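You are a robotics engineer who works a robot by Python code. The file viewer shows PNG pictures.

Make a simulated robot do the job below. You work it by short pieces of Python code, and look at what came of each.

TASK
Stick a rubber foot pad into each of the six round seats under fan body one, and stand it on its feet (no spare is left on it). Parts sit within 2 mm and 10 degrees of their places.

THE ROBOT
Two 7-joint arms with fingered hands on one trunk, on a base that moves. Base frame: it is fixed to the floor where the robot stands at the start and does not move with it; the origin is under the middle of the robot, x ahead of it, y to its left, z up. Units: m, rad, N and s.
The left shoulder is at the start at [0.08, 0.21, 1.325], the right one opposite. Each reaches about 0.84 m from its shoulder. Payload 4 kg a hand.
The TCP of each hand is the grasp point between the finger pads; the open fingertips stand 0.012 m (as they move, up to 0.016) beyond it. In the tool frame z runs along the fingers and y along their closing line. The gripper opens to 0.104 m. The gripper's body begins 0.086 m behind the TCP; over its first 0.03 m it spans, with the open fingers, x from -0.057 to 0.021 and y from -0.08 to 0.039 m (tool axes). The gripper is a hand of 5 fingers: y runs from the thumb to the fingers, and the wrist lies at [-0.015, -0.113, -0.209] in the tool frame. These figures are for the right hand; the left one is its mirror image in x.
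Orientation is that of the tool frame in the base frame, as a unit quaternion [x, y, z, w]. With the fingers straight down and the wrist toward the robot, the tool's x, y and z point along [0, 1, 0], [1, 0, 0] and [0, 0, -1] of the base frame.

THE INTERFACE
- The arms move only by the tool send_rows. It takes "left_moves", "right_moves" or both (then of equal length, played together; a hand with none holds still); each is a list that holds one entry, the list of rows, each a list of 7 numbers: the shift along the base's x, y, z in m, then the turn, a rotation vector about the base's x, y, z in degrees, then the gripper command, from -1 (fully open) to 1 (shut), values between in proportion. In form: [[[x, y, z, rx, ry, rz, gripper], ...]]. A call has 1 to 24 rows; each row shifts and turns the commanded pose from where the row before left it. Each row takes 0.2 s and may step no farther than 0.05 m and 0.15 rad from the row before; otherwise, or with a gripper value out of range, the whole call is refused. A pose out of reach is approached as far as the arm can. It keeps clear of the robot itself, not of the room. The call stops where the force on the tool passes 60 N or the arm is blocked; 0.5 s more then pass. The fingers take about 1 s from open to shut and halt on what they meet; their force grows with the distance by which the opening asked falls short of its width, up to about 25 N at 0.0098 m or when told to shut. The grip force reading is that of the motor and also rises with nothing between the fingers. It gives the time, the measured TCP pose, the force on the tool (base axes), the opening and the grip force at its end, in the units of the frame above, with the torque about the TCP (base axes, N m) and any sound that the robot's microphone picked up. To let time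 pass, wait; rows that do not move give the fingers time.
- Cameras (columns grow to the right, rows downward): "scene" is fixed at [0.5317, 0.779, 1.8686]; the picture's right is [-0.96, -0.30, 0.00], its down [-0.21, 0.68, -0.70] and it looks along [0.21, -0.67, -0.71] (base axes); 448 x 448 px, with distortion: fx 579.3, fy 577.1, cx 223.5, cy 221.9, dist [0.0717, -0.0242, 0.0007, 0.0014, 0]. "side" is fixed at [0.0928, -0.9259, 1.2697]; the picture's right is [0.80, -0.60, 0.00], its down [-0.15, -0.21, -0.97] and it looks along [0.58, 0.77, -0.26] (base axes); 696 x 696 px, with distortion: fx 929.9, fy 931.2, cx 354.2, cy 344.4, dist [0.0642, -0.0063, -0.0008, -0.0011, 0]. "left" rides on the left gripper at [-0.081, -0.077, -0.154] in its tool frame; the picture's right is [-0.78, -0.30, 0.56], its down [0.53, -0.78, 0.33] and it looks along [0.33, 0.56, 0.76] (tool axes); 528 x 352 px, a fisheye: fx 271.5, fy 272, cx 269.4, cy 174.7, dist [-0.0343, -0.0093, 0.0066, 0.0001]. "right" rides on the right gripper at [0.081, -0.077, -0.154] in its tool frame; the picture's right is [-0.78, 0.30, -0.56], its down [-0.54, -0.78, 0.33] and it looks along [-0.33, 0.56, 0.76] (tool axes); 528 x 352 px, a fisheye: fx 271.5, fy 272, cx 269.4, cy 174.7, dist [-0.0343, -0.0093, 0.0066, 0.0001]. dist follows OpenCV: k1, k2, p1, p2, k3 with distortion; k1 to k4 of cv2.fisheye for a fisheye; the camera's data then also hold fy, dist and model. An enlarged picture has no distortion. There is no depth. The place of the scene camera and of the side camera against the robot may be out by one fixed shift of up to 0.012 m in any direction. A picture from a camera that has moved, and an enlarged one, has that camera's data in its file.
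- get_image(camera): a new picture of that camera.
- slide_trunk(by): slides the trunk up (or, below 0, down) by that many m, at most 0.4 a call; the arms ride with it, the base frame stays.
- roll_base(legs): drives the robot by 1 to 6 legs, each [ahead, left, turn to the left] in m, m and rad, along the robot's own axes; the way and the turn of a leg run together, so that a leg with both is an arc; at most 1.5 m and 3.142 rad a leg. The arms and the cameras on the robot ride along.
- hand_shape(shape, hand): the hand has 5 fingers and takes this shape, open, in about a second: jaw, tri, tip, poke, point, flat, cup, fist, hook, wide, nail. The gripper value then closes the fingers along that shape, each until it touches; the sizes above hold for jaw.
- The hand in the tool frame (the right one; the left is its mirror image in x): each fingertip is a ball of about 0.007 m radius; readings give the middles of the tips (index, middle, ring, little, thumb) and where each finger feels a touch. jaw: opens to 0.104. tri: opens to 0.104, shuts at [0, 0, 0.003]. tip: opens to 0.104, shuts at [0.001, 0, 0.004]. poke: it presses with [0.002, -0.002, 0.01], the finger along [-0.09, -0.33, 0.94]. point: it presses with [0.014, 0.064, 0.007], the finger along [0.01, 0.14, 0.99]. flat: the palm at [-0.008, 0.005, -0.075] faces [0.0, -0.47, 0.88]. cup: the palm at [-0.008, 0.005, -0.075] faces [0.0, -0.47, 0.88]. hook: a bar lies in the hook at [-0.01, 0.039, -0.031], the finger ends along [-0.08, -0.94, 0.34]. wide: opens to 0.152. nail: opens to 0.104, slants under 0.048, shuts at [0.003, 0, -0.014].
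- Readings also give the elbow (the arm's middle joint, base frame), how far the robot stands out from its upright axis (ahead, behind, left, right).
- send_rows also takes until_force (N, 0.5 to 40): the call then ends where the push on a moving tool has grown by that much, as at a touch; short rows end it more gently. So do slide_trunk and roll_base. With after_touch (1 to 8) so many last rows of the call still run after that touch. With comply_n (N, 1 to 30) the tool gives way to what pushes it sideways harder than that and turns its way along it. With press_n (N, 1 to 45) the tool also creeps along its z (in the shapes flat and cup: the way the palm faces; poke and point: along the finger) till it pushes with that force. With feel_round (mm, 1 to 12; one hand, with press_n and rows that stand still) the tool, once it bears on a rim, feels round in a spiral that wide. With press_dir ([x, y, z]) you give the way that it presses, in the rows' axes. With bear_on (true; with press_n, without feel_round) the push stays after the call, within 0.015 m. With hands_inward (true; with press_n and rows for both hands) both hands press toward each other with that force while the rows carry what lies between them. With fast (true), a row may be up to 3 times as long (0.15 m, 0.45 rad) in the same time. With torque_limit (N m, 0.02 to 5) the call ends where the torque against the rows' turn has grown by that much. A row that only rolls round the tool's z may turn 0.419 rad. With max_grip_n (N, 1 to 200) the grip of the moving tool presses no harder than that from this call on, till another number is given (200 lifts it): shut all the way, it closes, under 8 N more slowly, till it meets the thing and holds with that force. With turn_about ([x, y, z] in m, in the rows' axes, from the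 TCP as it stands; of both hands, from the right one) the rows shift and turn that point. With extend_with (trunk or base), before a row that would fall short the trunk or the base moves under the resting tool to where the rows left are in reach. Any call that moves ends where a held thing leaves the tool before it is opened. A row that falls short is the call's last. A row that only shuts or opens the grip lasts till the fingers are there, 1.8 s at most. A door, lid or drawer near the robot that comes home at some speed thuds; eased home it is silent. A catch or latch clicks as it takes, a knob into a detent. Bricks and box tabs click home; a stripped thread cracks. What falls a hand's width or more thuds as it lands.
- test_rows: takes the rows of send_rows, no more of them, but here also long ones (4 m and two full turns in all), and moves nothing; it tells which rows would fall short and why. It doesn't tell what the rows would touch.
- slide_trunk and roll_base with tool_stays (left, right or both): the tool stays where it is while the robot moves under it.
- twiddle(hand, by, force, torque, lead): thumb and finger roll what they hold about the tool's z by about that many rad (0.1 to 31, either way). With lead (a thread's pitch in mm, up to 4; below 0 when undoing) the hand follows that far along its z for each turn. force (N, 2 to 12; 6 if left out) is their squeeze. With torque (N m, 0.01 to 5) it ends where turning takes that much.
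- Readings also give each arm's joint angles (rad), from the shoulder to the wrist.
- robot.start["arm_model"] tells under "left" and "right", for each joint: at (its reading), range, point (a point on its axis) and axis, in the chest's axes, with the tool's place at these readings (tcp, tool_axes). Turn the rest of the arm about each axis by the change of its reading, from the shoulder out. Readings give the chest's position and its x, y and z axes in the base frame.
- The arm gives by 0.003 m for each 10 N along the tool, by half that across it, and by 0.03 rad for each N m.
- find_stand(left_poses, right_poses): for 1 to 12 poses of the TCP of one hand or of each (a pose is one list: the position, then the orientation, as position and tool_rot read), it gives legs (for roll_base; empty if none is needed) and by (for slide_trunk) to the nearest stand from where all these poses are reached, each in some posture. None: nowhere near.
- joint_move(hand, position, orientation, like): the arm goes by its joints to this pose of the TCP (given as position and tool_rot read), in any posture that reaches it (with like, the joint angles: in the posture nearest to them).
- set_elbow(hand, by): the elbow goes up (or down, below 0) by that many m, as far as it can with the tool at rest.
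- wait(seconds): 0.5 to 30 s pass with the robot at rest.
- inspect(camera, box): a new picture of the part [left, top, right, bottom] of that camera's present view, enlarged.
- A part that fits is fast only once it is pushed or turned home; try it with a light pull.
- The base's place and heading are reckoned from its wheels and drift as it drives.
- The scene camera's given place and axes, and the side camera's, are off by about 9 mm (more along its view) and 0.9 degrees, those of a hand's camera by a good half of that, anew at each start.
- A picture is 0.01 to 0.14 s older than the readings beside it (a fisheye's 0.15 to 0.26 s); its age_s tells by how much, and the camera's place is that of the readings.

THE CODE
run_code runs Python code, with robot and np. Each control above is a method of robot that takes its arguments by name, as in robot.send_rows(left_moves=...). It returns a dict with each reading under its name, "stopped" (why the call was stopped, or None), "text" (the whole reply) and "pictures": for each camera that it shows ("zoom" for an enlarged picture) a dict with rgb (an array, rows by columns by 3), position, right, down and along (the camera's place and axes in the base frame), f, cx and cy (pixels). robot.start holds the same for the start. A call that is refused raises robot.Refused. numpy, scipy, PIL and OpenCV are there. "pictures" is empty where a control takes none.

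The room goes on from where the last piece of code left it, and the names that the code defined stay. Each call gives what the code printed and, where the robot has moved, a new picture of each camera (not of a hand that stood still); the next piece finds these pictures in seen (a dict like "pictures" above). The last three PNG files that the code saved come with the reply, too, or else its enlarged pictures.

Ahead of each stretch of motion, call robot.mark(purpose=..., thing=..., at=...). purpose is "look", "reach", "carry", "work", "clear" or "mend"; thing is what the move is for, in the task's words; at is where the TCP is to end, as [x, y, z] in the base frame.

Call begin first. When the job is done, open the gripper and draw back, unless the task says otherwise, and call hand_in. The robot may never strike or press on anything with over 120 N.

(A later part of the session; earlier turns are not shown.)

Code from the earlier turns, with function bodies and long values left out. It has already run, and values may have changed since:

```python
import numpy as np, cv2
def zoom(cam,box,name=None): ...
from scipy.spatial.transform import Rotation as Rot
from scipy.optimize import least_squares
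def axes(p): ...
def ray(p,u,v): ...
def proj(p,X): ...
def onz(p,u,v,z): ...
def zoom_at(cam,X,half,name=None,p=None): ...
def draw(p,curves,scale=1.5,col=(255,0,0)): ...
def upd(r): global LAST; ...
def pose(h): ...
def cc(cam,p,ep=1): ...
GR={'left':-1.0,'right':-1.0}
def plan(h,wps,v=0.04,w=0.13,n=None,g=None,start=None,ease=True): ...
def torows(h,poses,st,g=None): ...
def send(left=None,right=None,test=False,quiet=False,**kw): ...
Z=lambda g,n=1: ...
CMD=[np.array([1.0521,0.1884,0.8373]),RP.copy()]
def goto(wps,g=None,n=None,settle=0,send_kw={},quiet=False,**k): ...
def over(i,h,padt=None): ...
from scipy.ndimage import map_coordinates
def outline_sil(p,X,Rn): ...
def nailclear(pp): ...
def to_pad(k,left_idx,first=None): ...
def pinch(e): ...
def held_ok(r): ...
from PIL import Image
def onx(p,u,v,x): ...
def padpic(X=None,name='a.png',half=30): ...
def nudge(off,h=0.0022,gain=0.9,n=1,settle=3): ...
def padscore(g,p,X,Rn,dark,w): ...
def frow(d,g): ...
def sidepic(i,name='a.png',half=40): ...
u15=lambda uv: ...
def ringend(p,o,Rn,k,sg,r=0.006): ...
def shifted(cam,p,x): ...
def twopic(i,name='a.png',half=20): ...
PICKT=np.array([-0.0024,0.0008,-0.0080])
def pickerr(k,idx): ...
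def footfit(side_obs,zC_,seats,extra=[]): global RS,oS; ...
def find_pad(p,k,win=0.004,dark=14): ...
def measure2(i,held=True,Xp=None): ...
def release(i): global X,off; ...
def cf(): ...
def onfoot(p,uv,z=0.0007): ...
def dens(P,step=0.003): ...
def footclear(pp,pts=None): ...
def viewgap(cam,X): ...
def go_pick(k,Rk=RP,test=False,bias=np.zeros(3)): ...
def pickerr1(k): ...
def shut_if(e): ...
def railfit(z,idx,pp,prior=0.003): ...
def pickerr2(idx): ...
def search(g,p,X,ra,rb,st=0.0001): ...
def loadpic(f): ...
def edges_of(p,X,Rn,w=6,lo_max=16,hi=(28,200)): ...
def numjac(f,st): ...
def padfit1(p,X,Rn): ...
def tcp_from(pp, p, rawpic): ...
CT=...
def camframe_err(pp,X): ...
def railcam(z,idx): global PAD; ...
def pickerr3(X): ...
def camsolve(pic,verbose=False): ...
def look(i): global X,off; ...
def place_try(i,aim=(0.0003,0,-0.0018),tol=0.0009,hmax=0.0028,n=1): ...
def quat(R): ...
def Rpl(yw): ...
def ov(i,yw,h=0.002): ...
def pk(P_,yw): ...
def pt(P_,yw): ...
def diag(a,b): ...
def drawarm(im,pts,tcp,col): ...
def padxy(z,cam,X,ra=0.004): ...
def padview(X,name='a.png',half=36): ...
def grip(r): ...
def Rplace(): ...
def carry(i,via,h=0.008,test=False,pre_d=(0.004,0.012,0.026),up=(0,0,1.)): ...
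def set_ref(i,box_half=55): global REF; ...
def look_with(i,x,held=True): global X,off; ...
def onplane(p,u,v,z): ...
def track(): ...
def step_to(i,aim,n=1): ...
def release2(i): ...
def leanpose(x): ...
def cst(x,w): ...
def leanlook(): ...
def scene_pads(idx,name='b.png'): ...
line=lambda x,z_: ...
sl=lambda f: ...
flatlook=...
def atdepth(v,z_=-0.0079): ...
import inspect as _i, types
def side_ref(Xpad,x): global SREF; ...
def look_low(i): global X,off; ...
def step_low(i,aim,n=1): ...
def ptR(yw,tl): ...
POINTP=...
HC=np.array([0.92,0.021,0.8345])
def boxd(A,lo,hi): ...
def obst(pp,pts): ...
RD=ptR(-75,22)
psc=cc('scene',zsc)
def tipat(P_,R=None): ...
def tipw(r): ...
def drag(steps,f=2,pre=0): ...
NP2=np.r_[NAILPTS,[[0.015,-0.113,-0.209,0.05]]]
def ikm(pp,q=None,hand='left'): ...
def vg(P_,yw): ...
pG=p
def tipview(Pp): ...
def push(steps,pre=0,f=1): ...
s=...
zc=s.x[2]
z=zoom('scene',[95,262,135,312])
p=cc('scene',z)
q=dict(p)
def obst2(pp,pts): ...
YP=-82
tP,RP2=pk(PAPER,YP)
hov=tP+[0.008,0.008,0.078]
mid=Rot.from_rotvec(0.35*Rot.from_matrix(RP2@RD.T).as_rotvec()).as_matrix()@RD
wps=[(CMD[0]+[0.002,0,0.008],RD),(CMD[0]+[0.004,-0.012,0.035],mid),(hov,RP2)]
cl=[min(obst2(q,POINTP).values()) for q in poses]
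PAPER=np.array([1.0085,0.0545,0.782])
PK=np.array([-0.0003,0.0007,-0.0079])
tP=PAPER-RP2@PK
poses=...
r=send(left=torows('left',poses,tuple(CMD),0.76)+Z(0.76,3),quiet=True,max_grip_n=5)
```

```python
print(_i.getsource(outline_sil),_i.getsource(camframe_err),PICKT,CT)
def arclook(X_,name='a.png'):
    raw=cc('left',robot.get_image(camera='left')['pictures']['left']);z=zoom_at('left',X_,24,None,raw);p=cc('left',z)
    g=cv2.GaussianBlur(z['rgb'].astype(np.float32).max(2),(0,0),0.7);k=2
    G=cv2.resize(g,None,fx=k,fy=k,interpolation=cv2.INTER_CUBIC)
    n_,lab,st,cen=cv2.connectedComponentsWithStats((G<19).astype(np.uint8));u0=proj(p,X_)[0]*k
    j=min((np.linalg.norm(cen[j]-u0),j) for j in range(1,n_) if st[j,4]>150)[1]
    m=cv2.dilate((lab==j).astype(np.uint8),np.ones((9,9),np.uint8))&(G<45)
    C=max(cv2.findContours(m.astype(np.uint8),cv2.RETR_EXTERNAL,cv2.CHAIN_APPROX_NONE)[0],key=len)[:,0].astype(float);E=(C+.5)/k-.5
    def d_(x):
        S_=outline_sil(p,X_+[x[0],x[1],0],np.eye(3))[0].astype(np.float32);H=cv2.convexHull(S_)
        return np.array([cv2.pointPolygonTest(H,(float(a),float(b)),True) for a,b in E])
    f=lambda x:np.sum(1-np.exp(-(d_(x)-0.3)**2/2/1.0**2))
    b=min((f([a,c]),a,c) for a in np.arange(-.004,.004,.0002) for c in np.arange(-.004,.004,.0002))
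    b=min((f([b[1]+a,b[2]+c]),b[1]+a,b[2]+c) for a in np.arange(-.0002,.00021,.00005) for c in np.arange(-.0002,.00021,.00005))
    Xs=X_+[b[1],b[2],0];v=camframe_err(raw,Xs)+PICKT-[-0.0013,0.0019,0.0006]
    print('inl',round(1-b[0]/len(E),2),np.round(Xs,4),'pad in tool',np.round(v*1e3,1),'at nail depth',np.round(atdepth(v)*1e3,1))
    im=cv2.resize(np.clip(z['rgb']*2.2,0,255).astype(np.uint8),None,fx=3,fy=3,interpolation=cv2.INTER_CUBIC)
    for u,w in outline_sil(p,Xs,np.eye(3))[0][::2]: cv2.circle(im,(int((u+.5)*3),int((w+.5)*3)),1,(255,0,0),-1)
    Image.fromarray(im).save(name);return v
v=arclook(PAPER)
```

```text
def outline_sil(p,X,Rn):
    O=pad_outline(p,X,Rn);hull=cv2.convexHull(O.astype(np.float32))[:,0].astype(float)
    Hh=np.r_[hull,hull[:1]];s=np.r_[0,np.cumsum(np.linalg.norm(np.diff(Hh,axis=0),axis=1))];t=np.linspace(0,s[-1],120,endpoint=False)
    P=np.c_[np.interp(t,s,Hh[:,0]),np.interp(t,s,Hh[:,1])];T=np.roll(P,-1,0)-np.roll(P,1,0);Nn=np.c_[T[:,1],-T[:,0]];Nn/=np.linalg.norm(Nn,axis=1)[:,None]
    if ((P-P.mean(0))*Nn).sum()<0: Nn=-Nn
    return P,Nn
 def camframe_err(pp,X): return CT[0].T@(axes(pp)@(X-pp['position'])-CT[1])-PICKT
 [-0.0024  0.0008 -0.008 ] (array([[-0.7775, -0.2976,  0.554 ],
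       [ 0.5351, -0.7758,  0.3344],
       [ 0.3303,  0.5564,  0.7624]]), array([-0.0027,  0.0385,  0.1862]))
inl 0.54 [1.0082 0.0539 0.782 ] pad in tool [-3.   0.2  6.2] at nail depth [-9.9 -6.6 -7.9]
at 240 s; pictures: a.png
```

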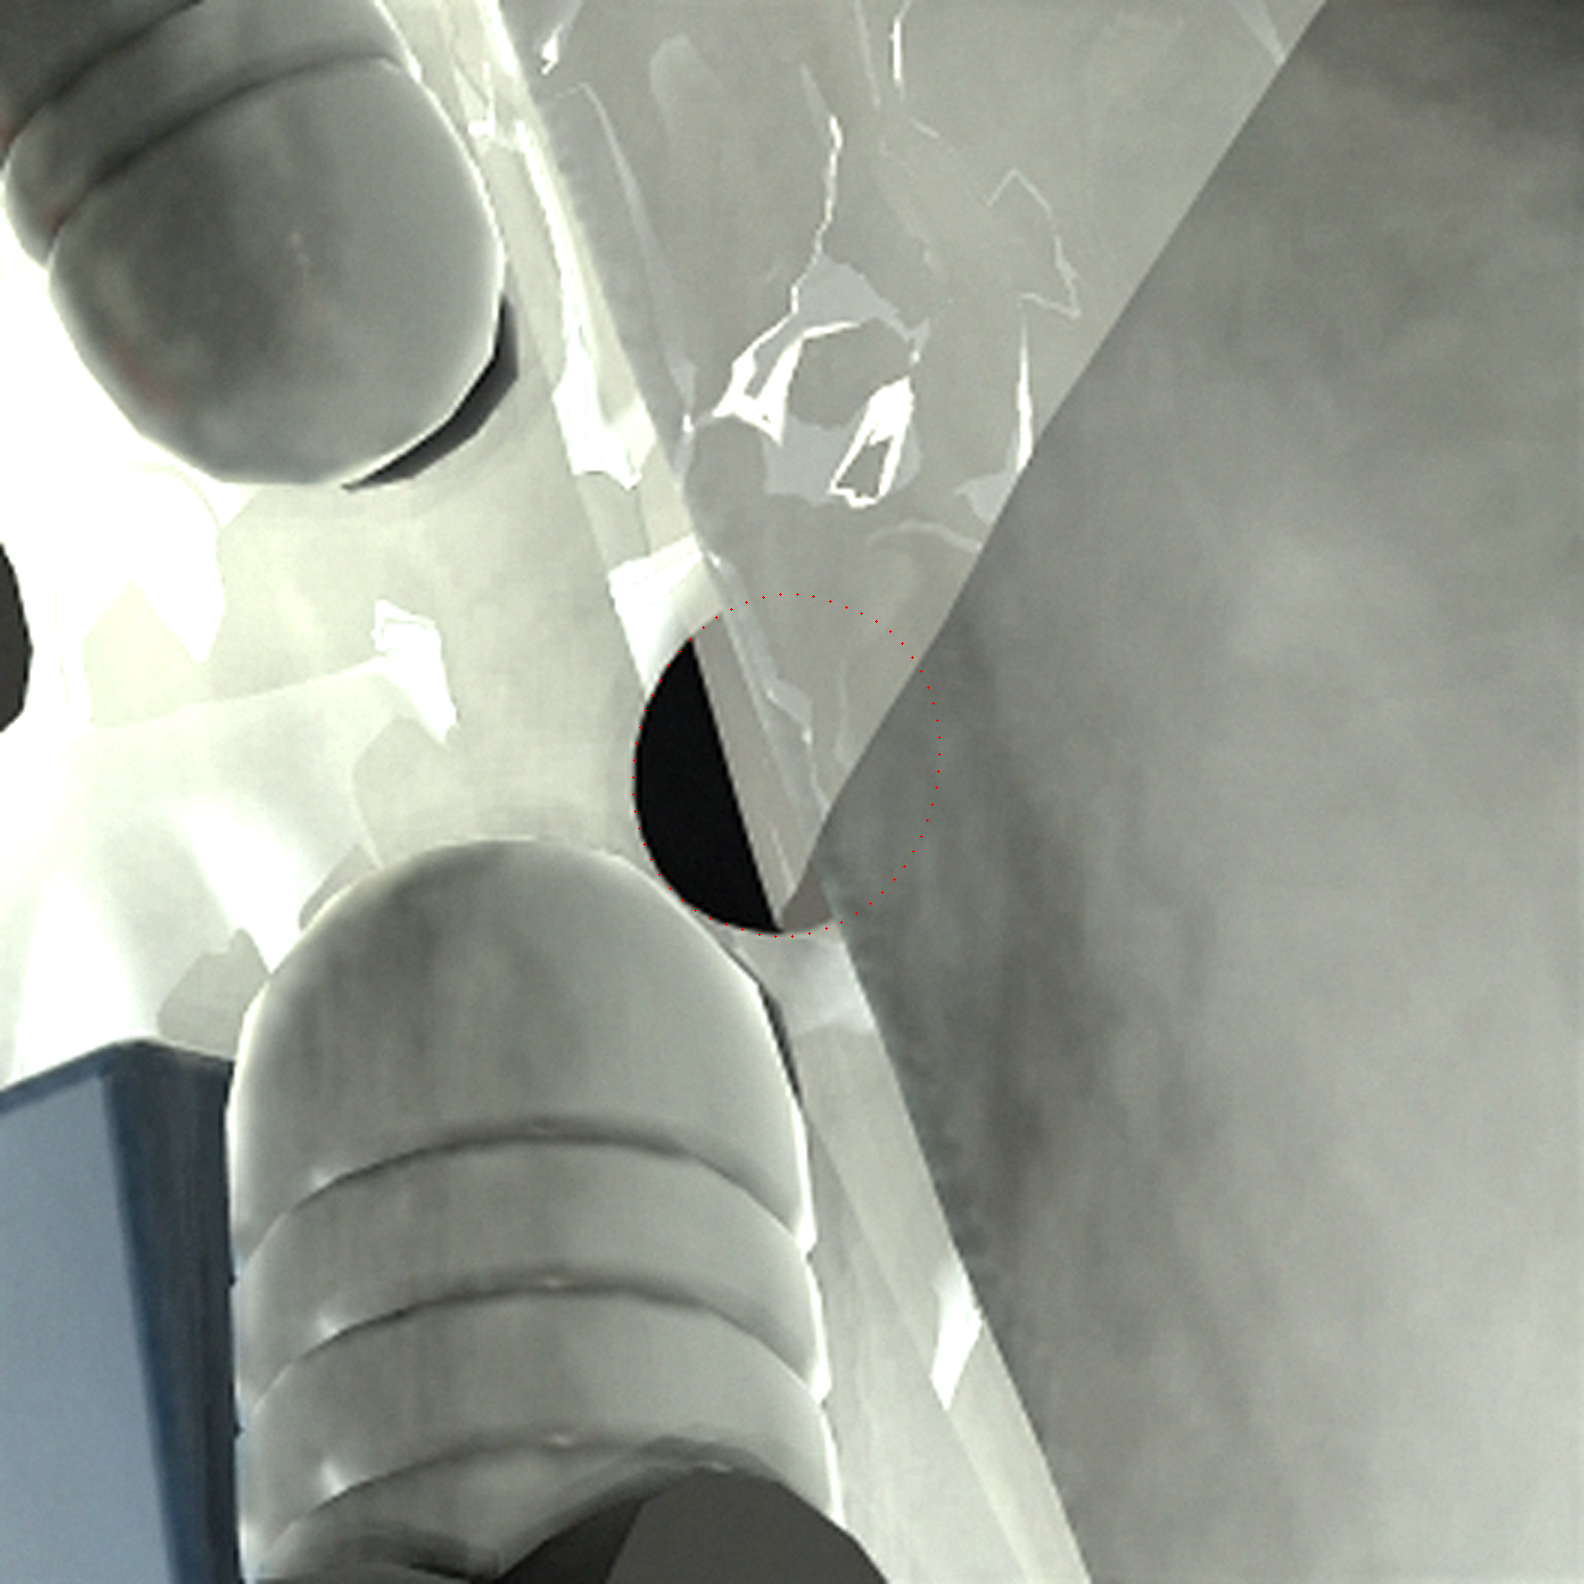

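```python
def toolray(p,uv):
    o,d=ray(p,*uv);a=camframe_err(p,o)+PICKT-[-0.0013,0.0019,0.0006];b=camframe_err(p,o+d*0.1)+PICKT-[-0.0013,0.0019,0.0006];return a,(b-a)/0.1
CN=np.array([1.0285,0.059,0.793])
def cornershot():
    raw=cc('left',robot.get_image(camera='left')['pictures']['left']);z=zoom_at('left',CN,30,None,raw);return raw,z,cc('left',z)
rawC,zC,pC=cornershot()
# rectify on the base's top plane
def rectz(z,p,c,half,res=0.0001):
    a=np.arange(-half,half+1e-9,res);A,B=np.meshgrid(a,a);uv=proj(p,c+np.c_[A.ravel(),B.ravel(),0*A.ravel()])
    img=z['rgb'].astype(np.float32);f=img[...,2]-img[...,0]
    return map_coordinates(f,[uv[:,1],uv[:,0]],order=1,mode='nearest').reshape(A.shape).astype(np.float32)
TC=rectz(zC,pC,CN+[0.002,0.001,0],0.0045);XPAD0=np.array([1.0082,0.0539,0.782])
Image.fromarray(np.hstack([cv2.resize(np.clip(TC*5+60,0,255).astype(np.uint8),(528,528))[...,None].repeat(3,2),np.clip(zC['rgb']*2,0,255).astype(np.uint8)])).save('b.png')
def padnow():
    raw,z,p=cornershot();I=rectz(z,p,CN+[0.002,0.001,0],0.0045+0.005);M=cv2.matchTemplate(I,TC,cv2.TM_CCOEFF_NORMED)
    j,k=np.unravel_index(M.argmax(),M.shape);sh=(np.array([k,j])-(np.array(M.shape[::-1])-1)/2)*0.0001
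    Xs=XPAD0+[*sh,0];v=camframe_err(raw,Xs)+PICKT-[-0.0013,0.0019,0.0006]
    print('corner match',round(float(M.max()),2),np.round(sh*1e3,1),'pad in tool',np.round(v*1e3,1),'at nail depth',np.round(atdepth(v)*1e3,1));return v
v=padnow()
d=RP2@(v-PK);print(d)
r=goto([(CMD[0]+[d[0],d[1],-0.005],RP2),(CMD[0]+[d[0],d[1],d[2]+0.004],RP2)],g=0.76,n=3,settle=3,quiet=True);print(r['left_mean force'])
v=padnow();v2=arclook(PAPER)
```

```text
corner match 0.99 [0. 0.] pad in tool [-3.   0.2  6.2] at nail depth [-9.9 -6.6 -7.9]
[-0.0028  0.0001 -0.0141]
[0.18, -0.09, -0.07]
corner match 0.76 [-3.1  0.1] pad in tool [-3.6  0.1 -1.8] at nail depth [-6.7 -3.  -7.9]
inl 0.46 [1.0091 0.0538 0.782 ] pad in tool [ 0.3  0.8 -1.8] at nail depth [-2.9 -2.3 -7.9]
at 242 s; pictures: scene, left, side, b.png, a.png
```

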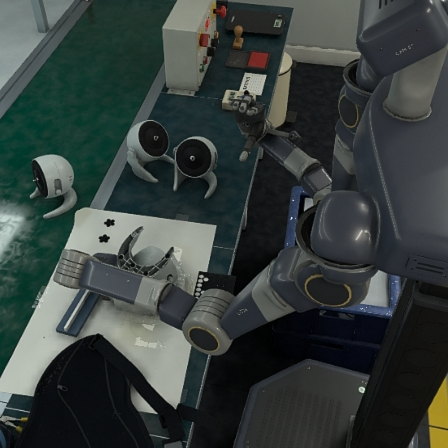

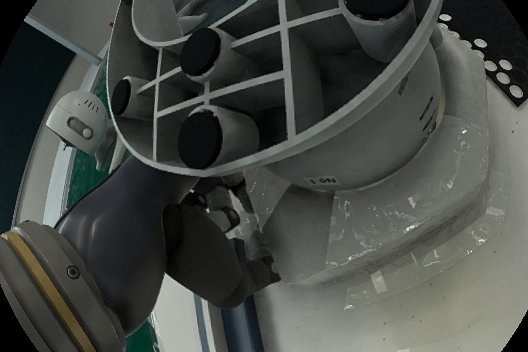

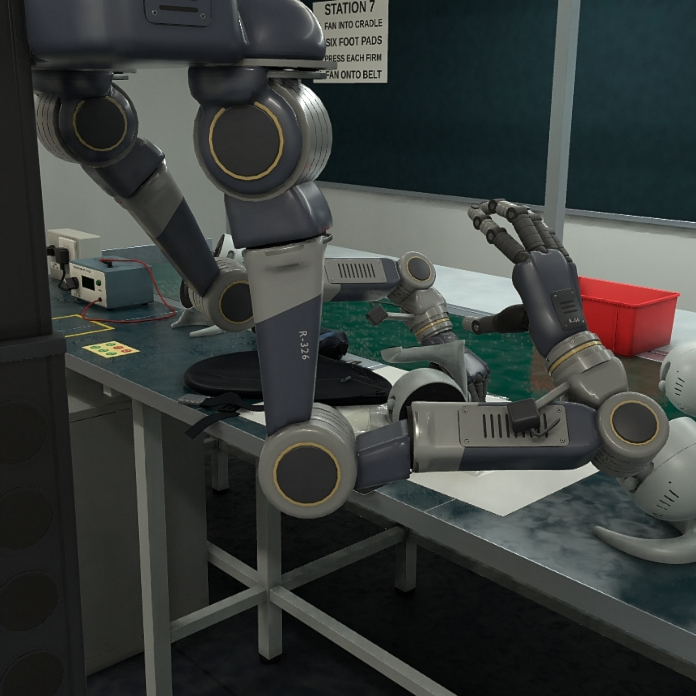

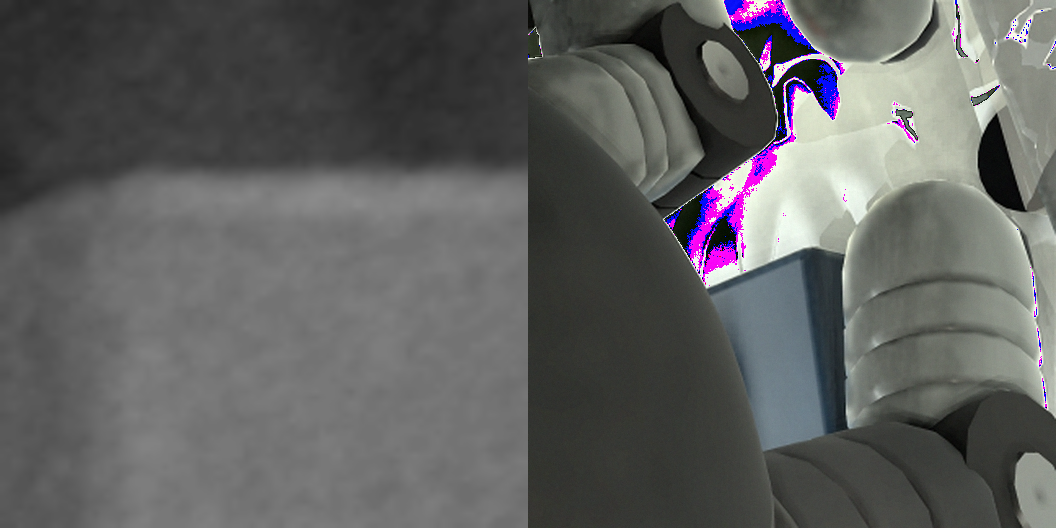

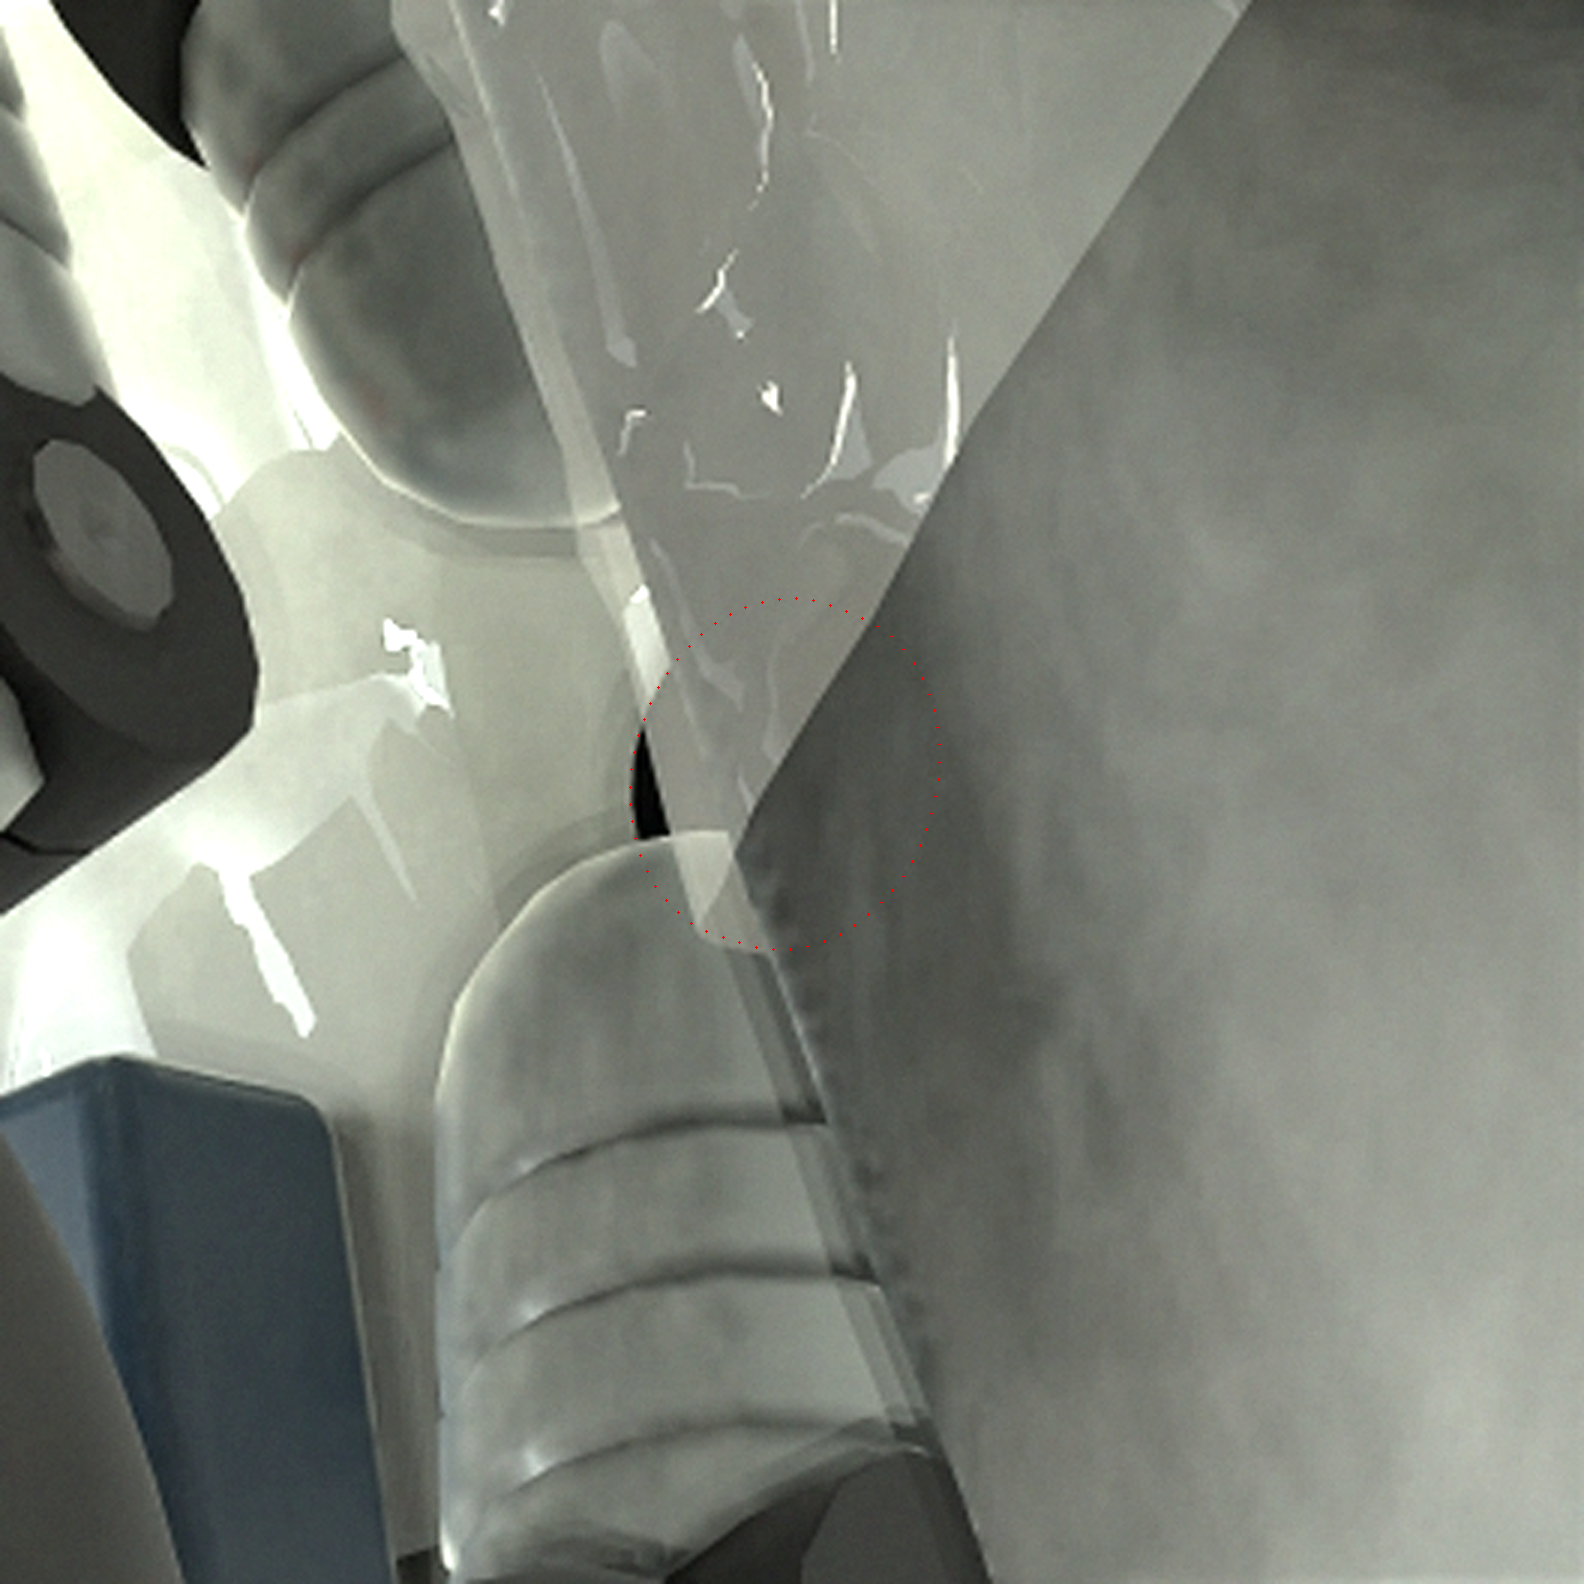

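```python
rawB=cc('left',robot.get_image(camera='left')['pictures']['left']);zB=zoom_at('left',PAPER,24,None,rawB);pB=cc('left',zB)
CB=onz(pB,113/3,1057/3,0.793);CA=onz(pC,280,247,0.793);print('corner',CA,CB,'pad-corner',XPAD0-CA,np.array([1.0091,0.0538,0.782])-CB)
r=goto([(CMD[0]+[0,0,-0.0025],RP2)],g=0.76,n=1,quiet=True)
r=send(left=Z(0.76,5),press_n=3,quiet=True);print(r['left_mean force'],r.get('left_touch'),r['left_fingertips'],pose('left')[0])
rawD=cc('left',robot.get_image(camera='left')['pictures']['left']);zD=zoom_at('left',PAPER,24,None,rawD);pD=cc('left',zD)
Image.fromarray(cv2.resize(np.clip(zD['rgb']*2.2,0,255).astype(np.uint8),None,fx=3,fy=3,interpolation=cv2.INTER_CUBIC)).save('a.png')
```

```text
corner [1.0276 0.0584 0.793 ] [1.0282 0.0585 0.793 ] pad-corner [-0.0194 -0.0045 -0.011 ] [-0.0191 -0.0047 -0.011 ]
[-0.32, -0.13, 1.6] [[-0.0059, 0.0162, -0.0071], None, None, None, None] [[-0.0035, 0.0132, -0.0136], [0.0085, -0.004, -0.0475], [0.0245, -0.0074, -0.0543], [0.0372, -0.0076, -0.0617], [-0.0023, -0.0139, -0.0142]] [1.0082 0.0533 0.7738]
at 243 s; pictures: scene, left, side, a.png
```

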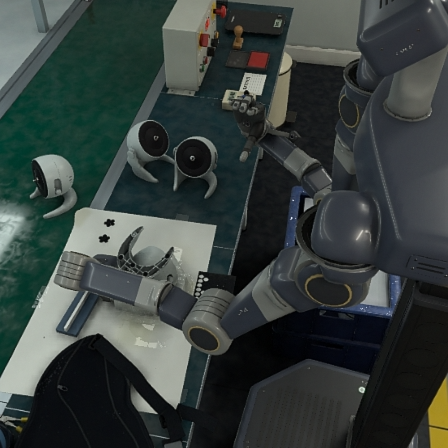

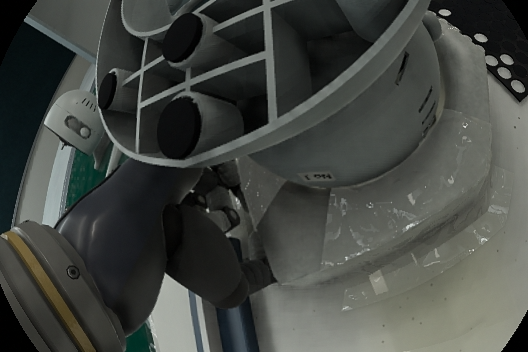

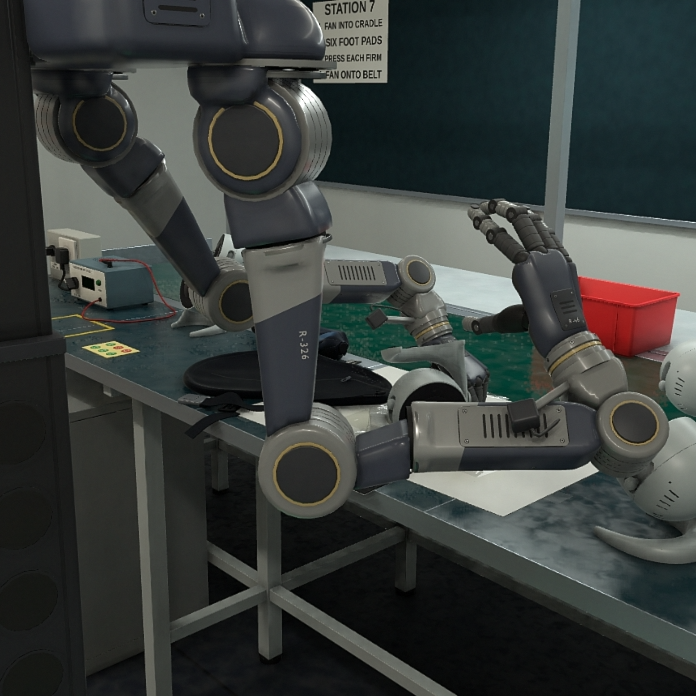

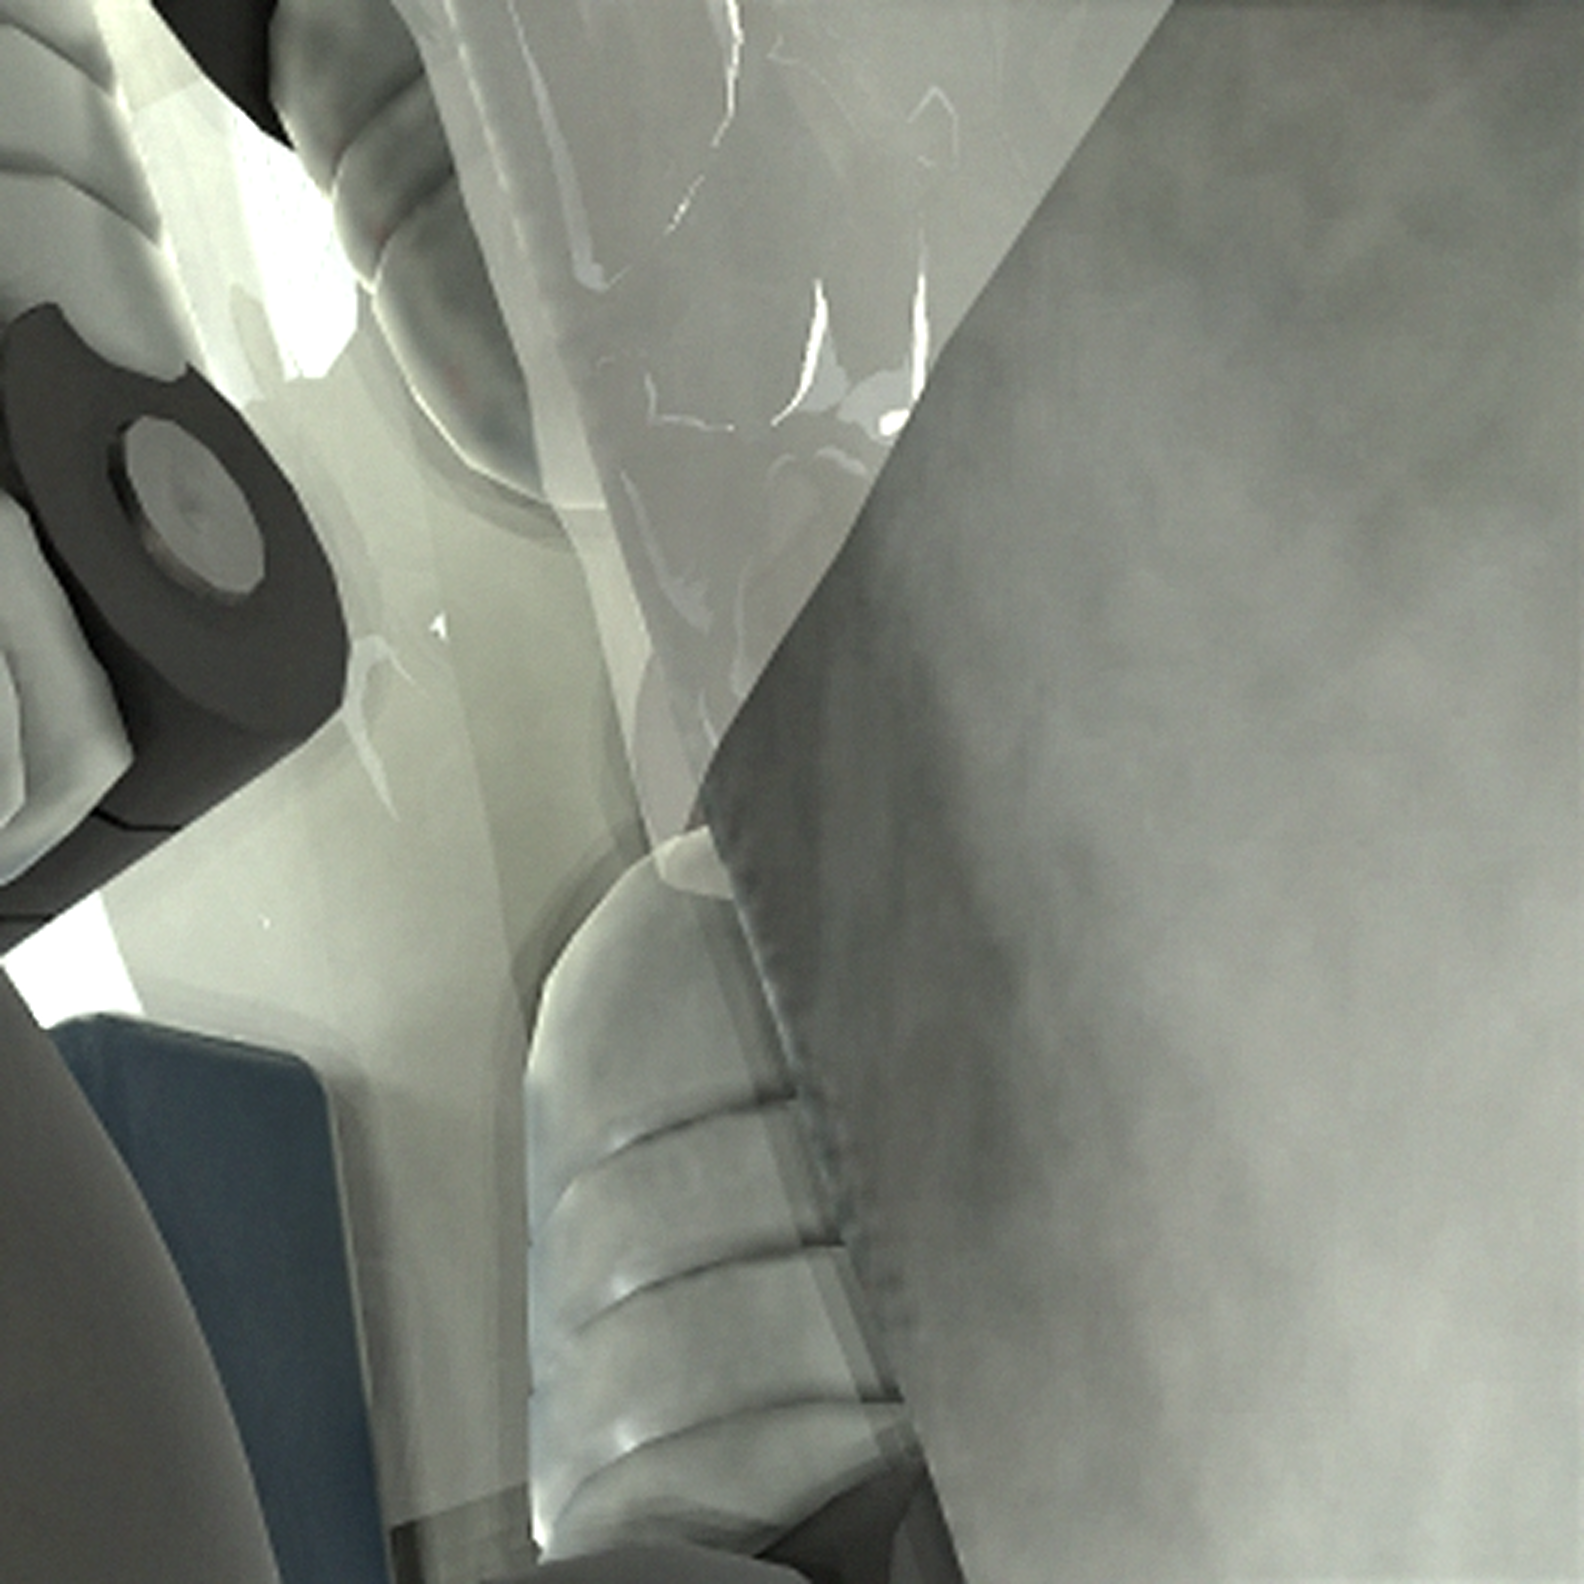

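```python
CD=onz(pD,96/3,1015/3,0.793);Xs=CD+[-0.01925,-0.0046,-0.011];v=camframe_err(rawD,Xs)+PICKT-[-0.0013,0.0019,0.0006]
print(CD,np.round(v*1e3,1),np.round(atdepth(v)*1e3,1))
im=cv2.resize(np.clip((zD['rgb'].astype(float)-30)*4,0,255).astype(np.uint8),None,fx=3,fy=3,interpolation=cv2.INTER_CUBIC)
for u,w in outline_sil(pD,Xs,np.eye(3))[0][::3]: cv2.circle(im,(int((u+.5)*3),int((w+.5)*3)),1,(255,0,0),-1)
Image.fromarray(im[450:1100,450:1100]).save('a.png');print(np.degrees(Rot.from_matrix(pose('left')[1]@RP2.T).as_rotvec()))
```

```text
[1.0273 0.0574 0.793 ] [-0.   0.3 -7.2] [-0.4 -0.1 -7.9]
[-0.1302  0.2205 -0.0899]
at 243 s; pictures: a.png
```

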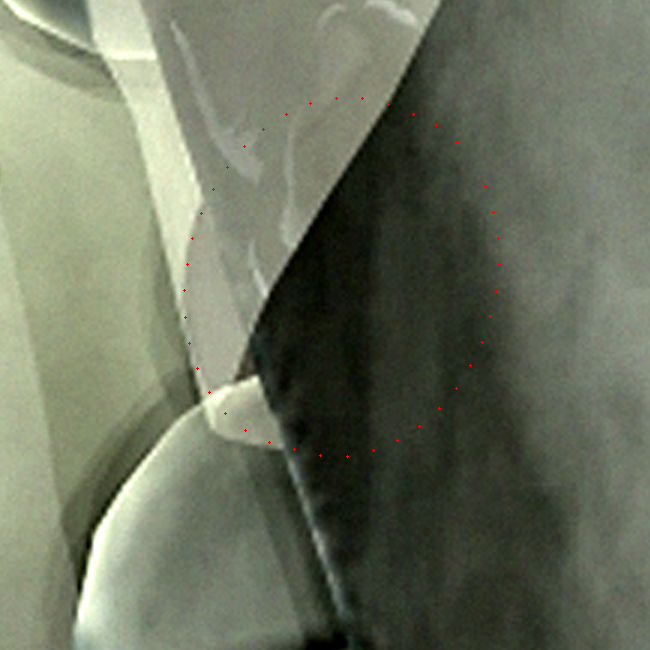

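```python
r=send(left=Z(0.76,2),press_n=3,quiet=True);print(r['left_mean force'],r.get('left_touch'))
r=send(left=Z(1.0,7),max_grip_n=5,press_n=3,quiet=True);grip(r)
```

```text
[-1.27, 0.96, 3.8] [[-0.0049, 0.0142, -0.0064], None, None, None, None]
None 0.0058 4.9 [[-0.0052, 0.0073, -0.0082], None, None, None, [-0.0057, -0.0068, -0.0081]] [0.8, -0.7, 2.9] [-0.0047, 0.0072, -0.0143] [-0.002, -0.0116, -0.0147] [1.0102 0.0543 0.7732]
at 246 s; pictures: scene, left, side
```

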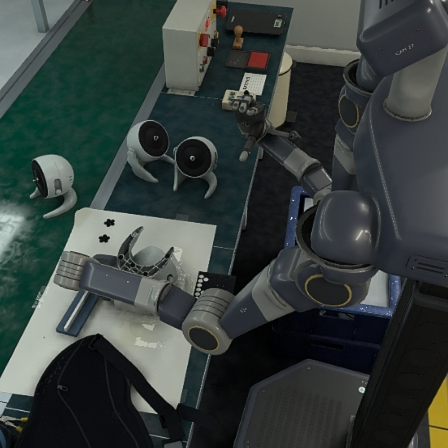

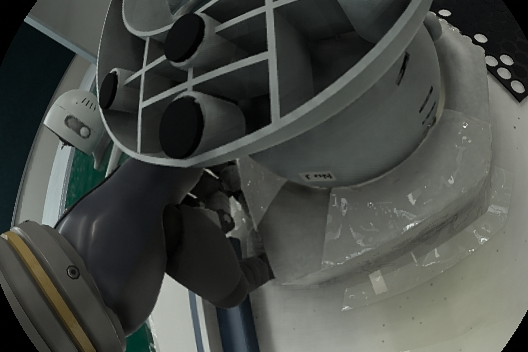

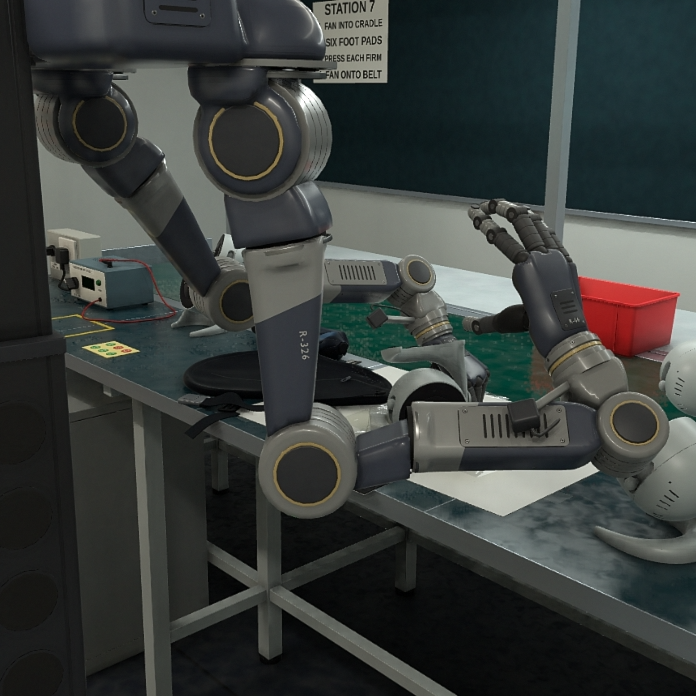

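```python
CMD[0],CMD[1]=pose('left')[0],RP2
robot.mark(purpose='carry',thing='rubber foot pad',at=[float(a) for a in over(5,0.002)[0]])
poses=[(CMD[0]+[0,0,d],RP2) for d in(0.002,0.004,0.008)]+[(CMD[0]+[0.001,0,0.014],RP2),(CMD[0]+[0.002,0,0.02],RP2)]
r=send(left=torows('left',poses,tuple(CMD),1)+Z(1,3),quiet=True,max_grip_n=5);CMD[0],CMD[1]=poses[-1];grip(r);padpic();
```

```text
None 0.0053 5.4 [[-0.0069, 0.0038, -0.0079], None, None, None, [-0.0059, -0.0071, -0.0079]] [-0.2, 0.3, 0.1] [-0.0047, 0.0072, -0.0143] [-0.002, -0.0116, -0.0147] [1.0103 0.055  0.7933]
at 248 s; pictures: scene, left, side, a.png
```

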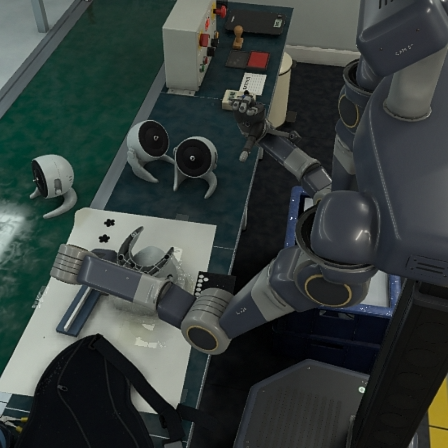

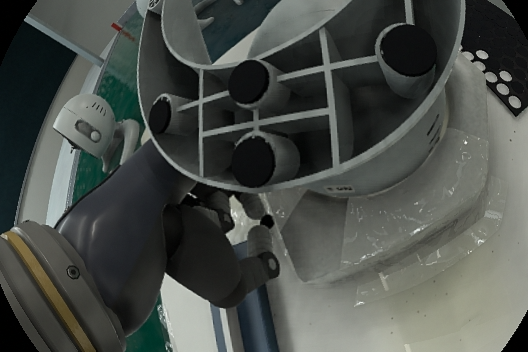

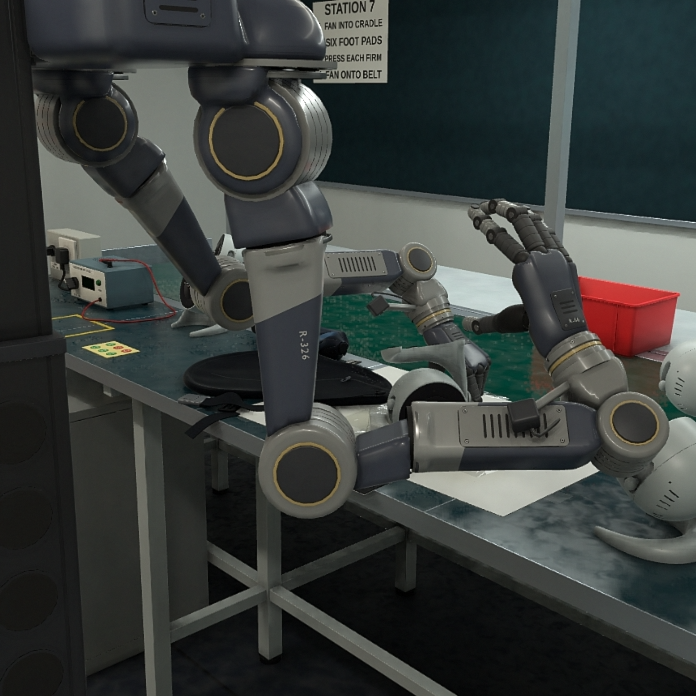

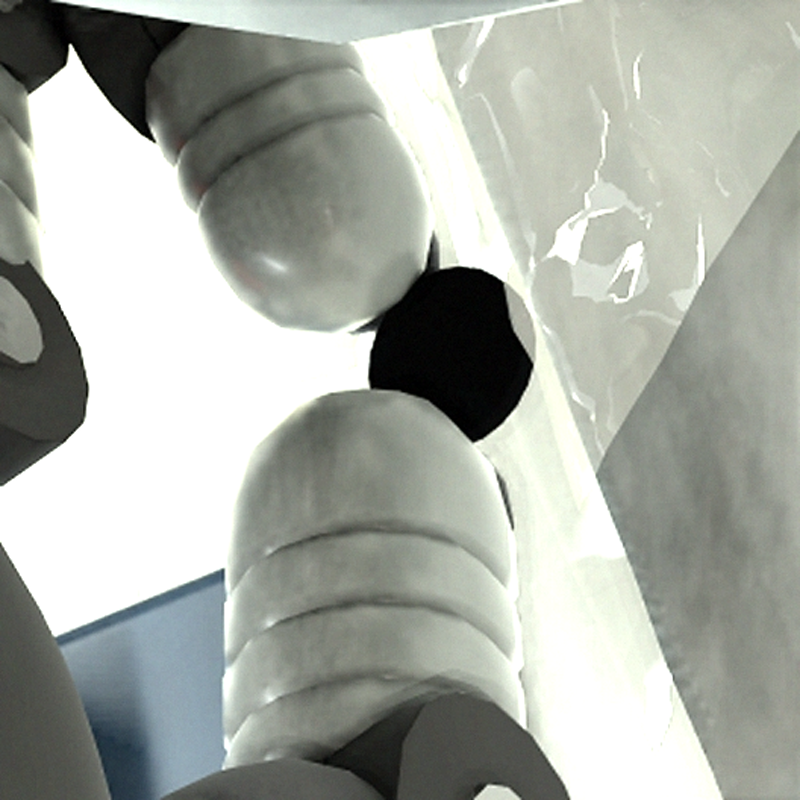

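```python
def heldpos(name='a.png'):
    raw=cc('left',robot.get_image(camera='left')['pictures']['left']);pl_,Rl=pose('left');z=zoom_at('left',pl_+Rl@np.array([-0.004,0,-0.007]),24,None,raw);p=cc('left',z)
    g=cv2.GaussianBlur(z['rgb'].astype(np.float32).max(2),(0,0),0.8)
    W=lambda v:p['position']+axes(raw).T@(CT[0]@(v+[-0.0013,0.0019,0.0006])+CT[1])
    f=lambda a,b,w:padscore(g,p,W(np.array([a,b,-0.0076])),Rl,16,w)
    b=max((f(a,c,3),a,c) for a in np.arange(-.01,.002,.0004) for c in np.arange(-.004,.003,.0004))
    b=max((f(a+b[1],c+b[2],1.2),a+b[1],c+b[2]) for a in np.arange(-.0004,.00041,.00004) for c in np.arange(-.0004,.00041,.00004))
    print('held pad score',round(float(b[0]),2),'tool xy mm',np.round(np.array(b[1:])*1e3,2))
    im=cv2.resize(np.clip(z['rgb']*2.6,0,255).astype(np.uint8),None,fx=2,fy=2,interpolation=cv2.INTER_CUBIC)
    for u,w in outline_sil(p,W(np.array([b[1],b[2],-0.0076])),Rl)[0][::2]: cv2.circle(im,(int((u+.5)*2),int((w+.5)*2)),1,(255,0,0),-1)
    if name: Image.fromarray(im).save(name)
    return np.array([b[1],b[2],-0.0076])
h0=heldpos(None);r=upd(robot.wait(seconds=2));grip(r);h1=heldpos()
```

```text
held pad score 0.39 tool xy mm [-5.64 -1.  ]
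None 0.005 3.1 [[-0.0071, 0.0037, -0.0068], None, None, None, [-0.0075, -0.0072, -0.0083]] [-0.2, 0.1, 0.5] [-0.0047, 0.0072, -0.0143] [-0.004, -0.0118, -0.0154] [1.0103 0.055  0.7933]
held pad score 0.32 tool xy mm [-6.16 -1.16]
at 250 s; pictures: scene, side, a.png
```

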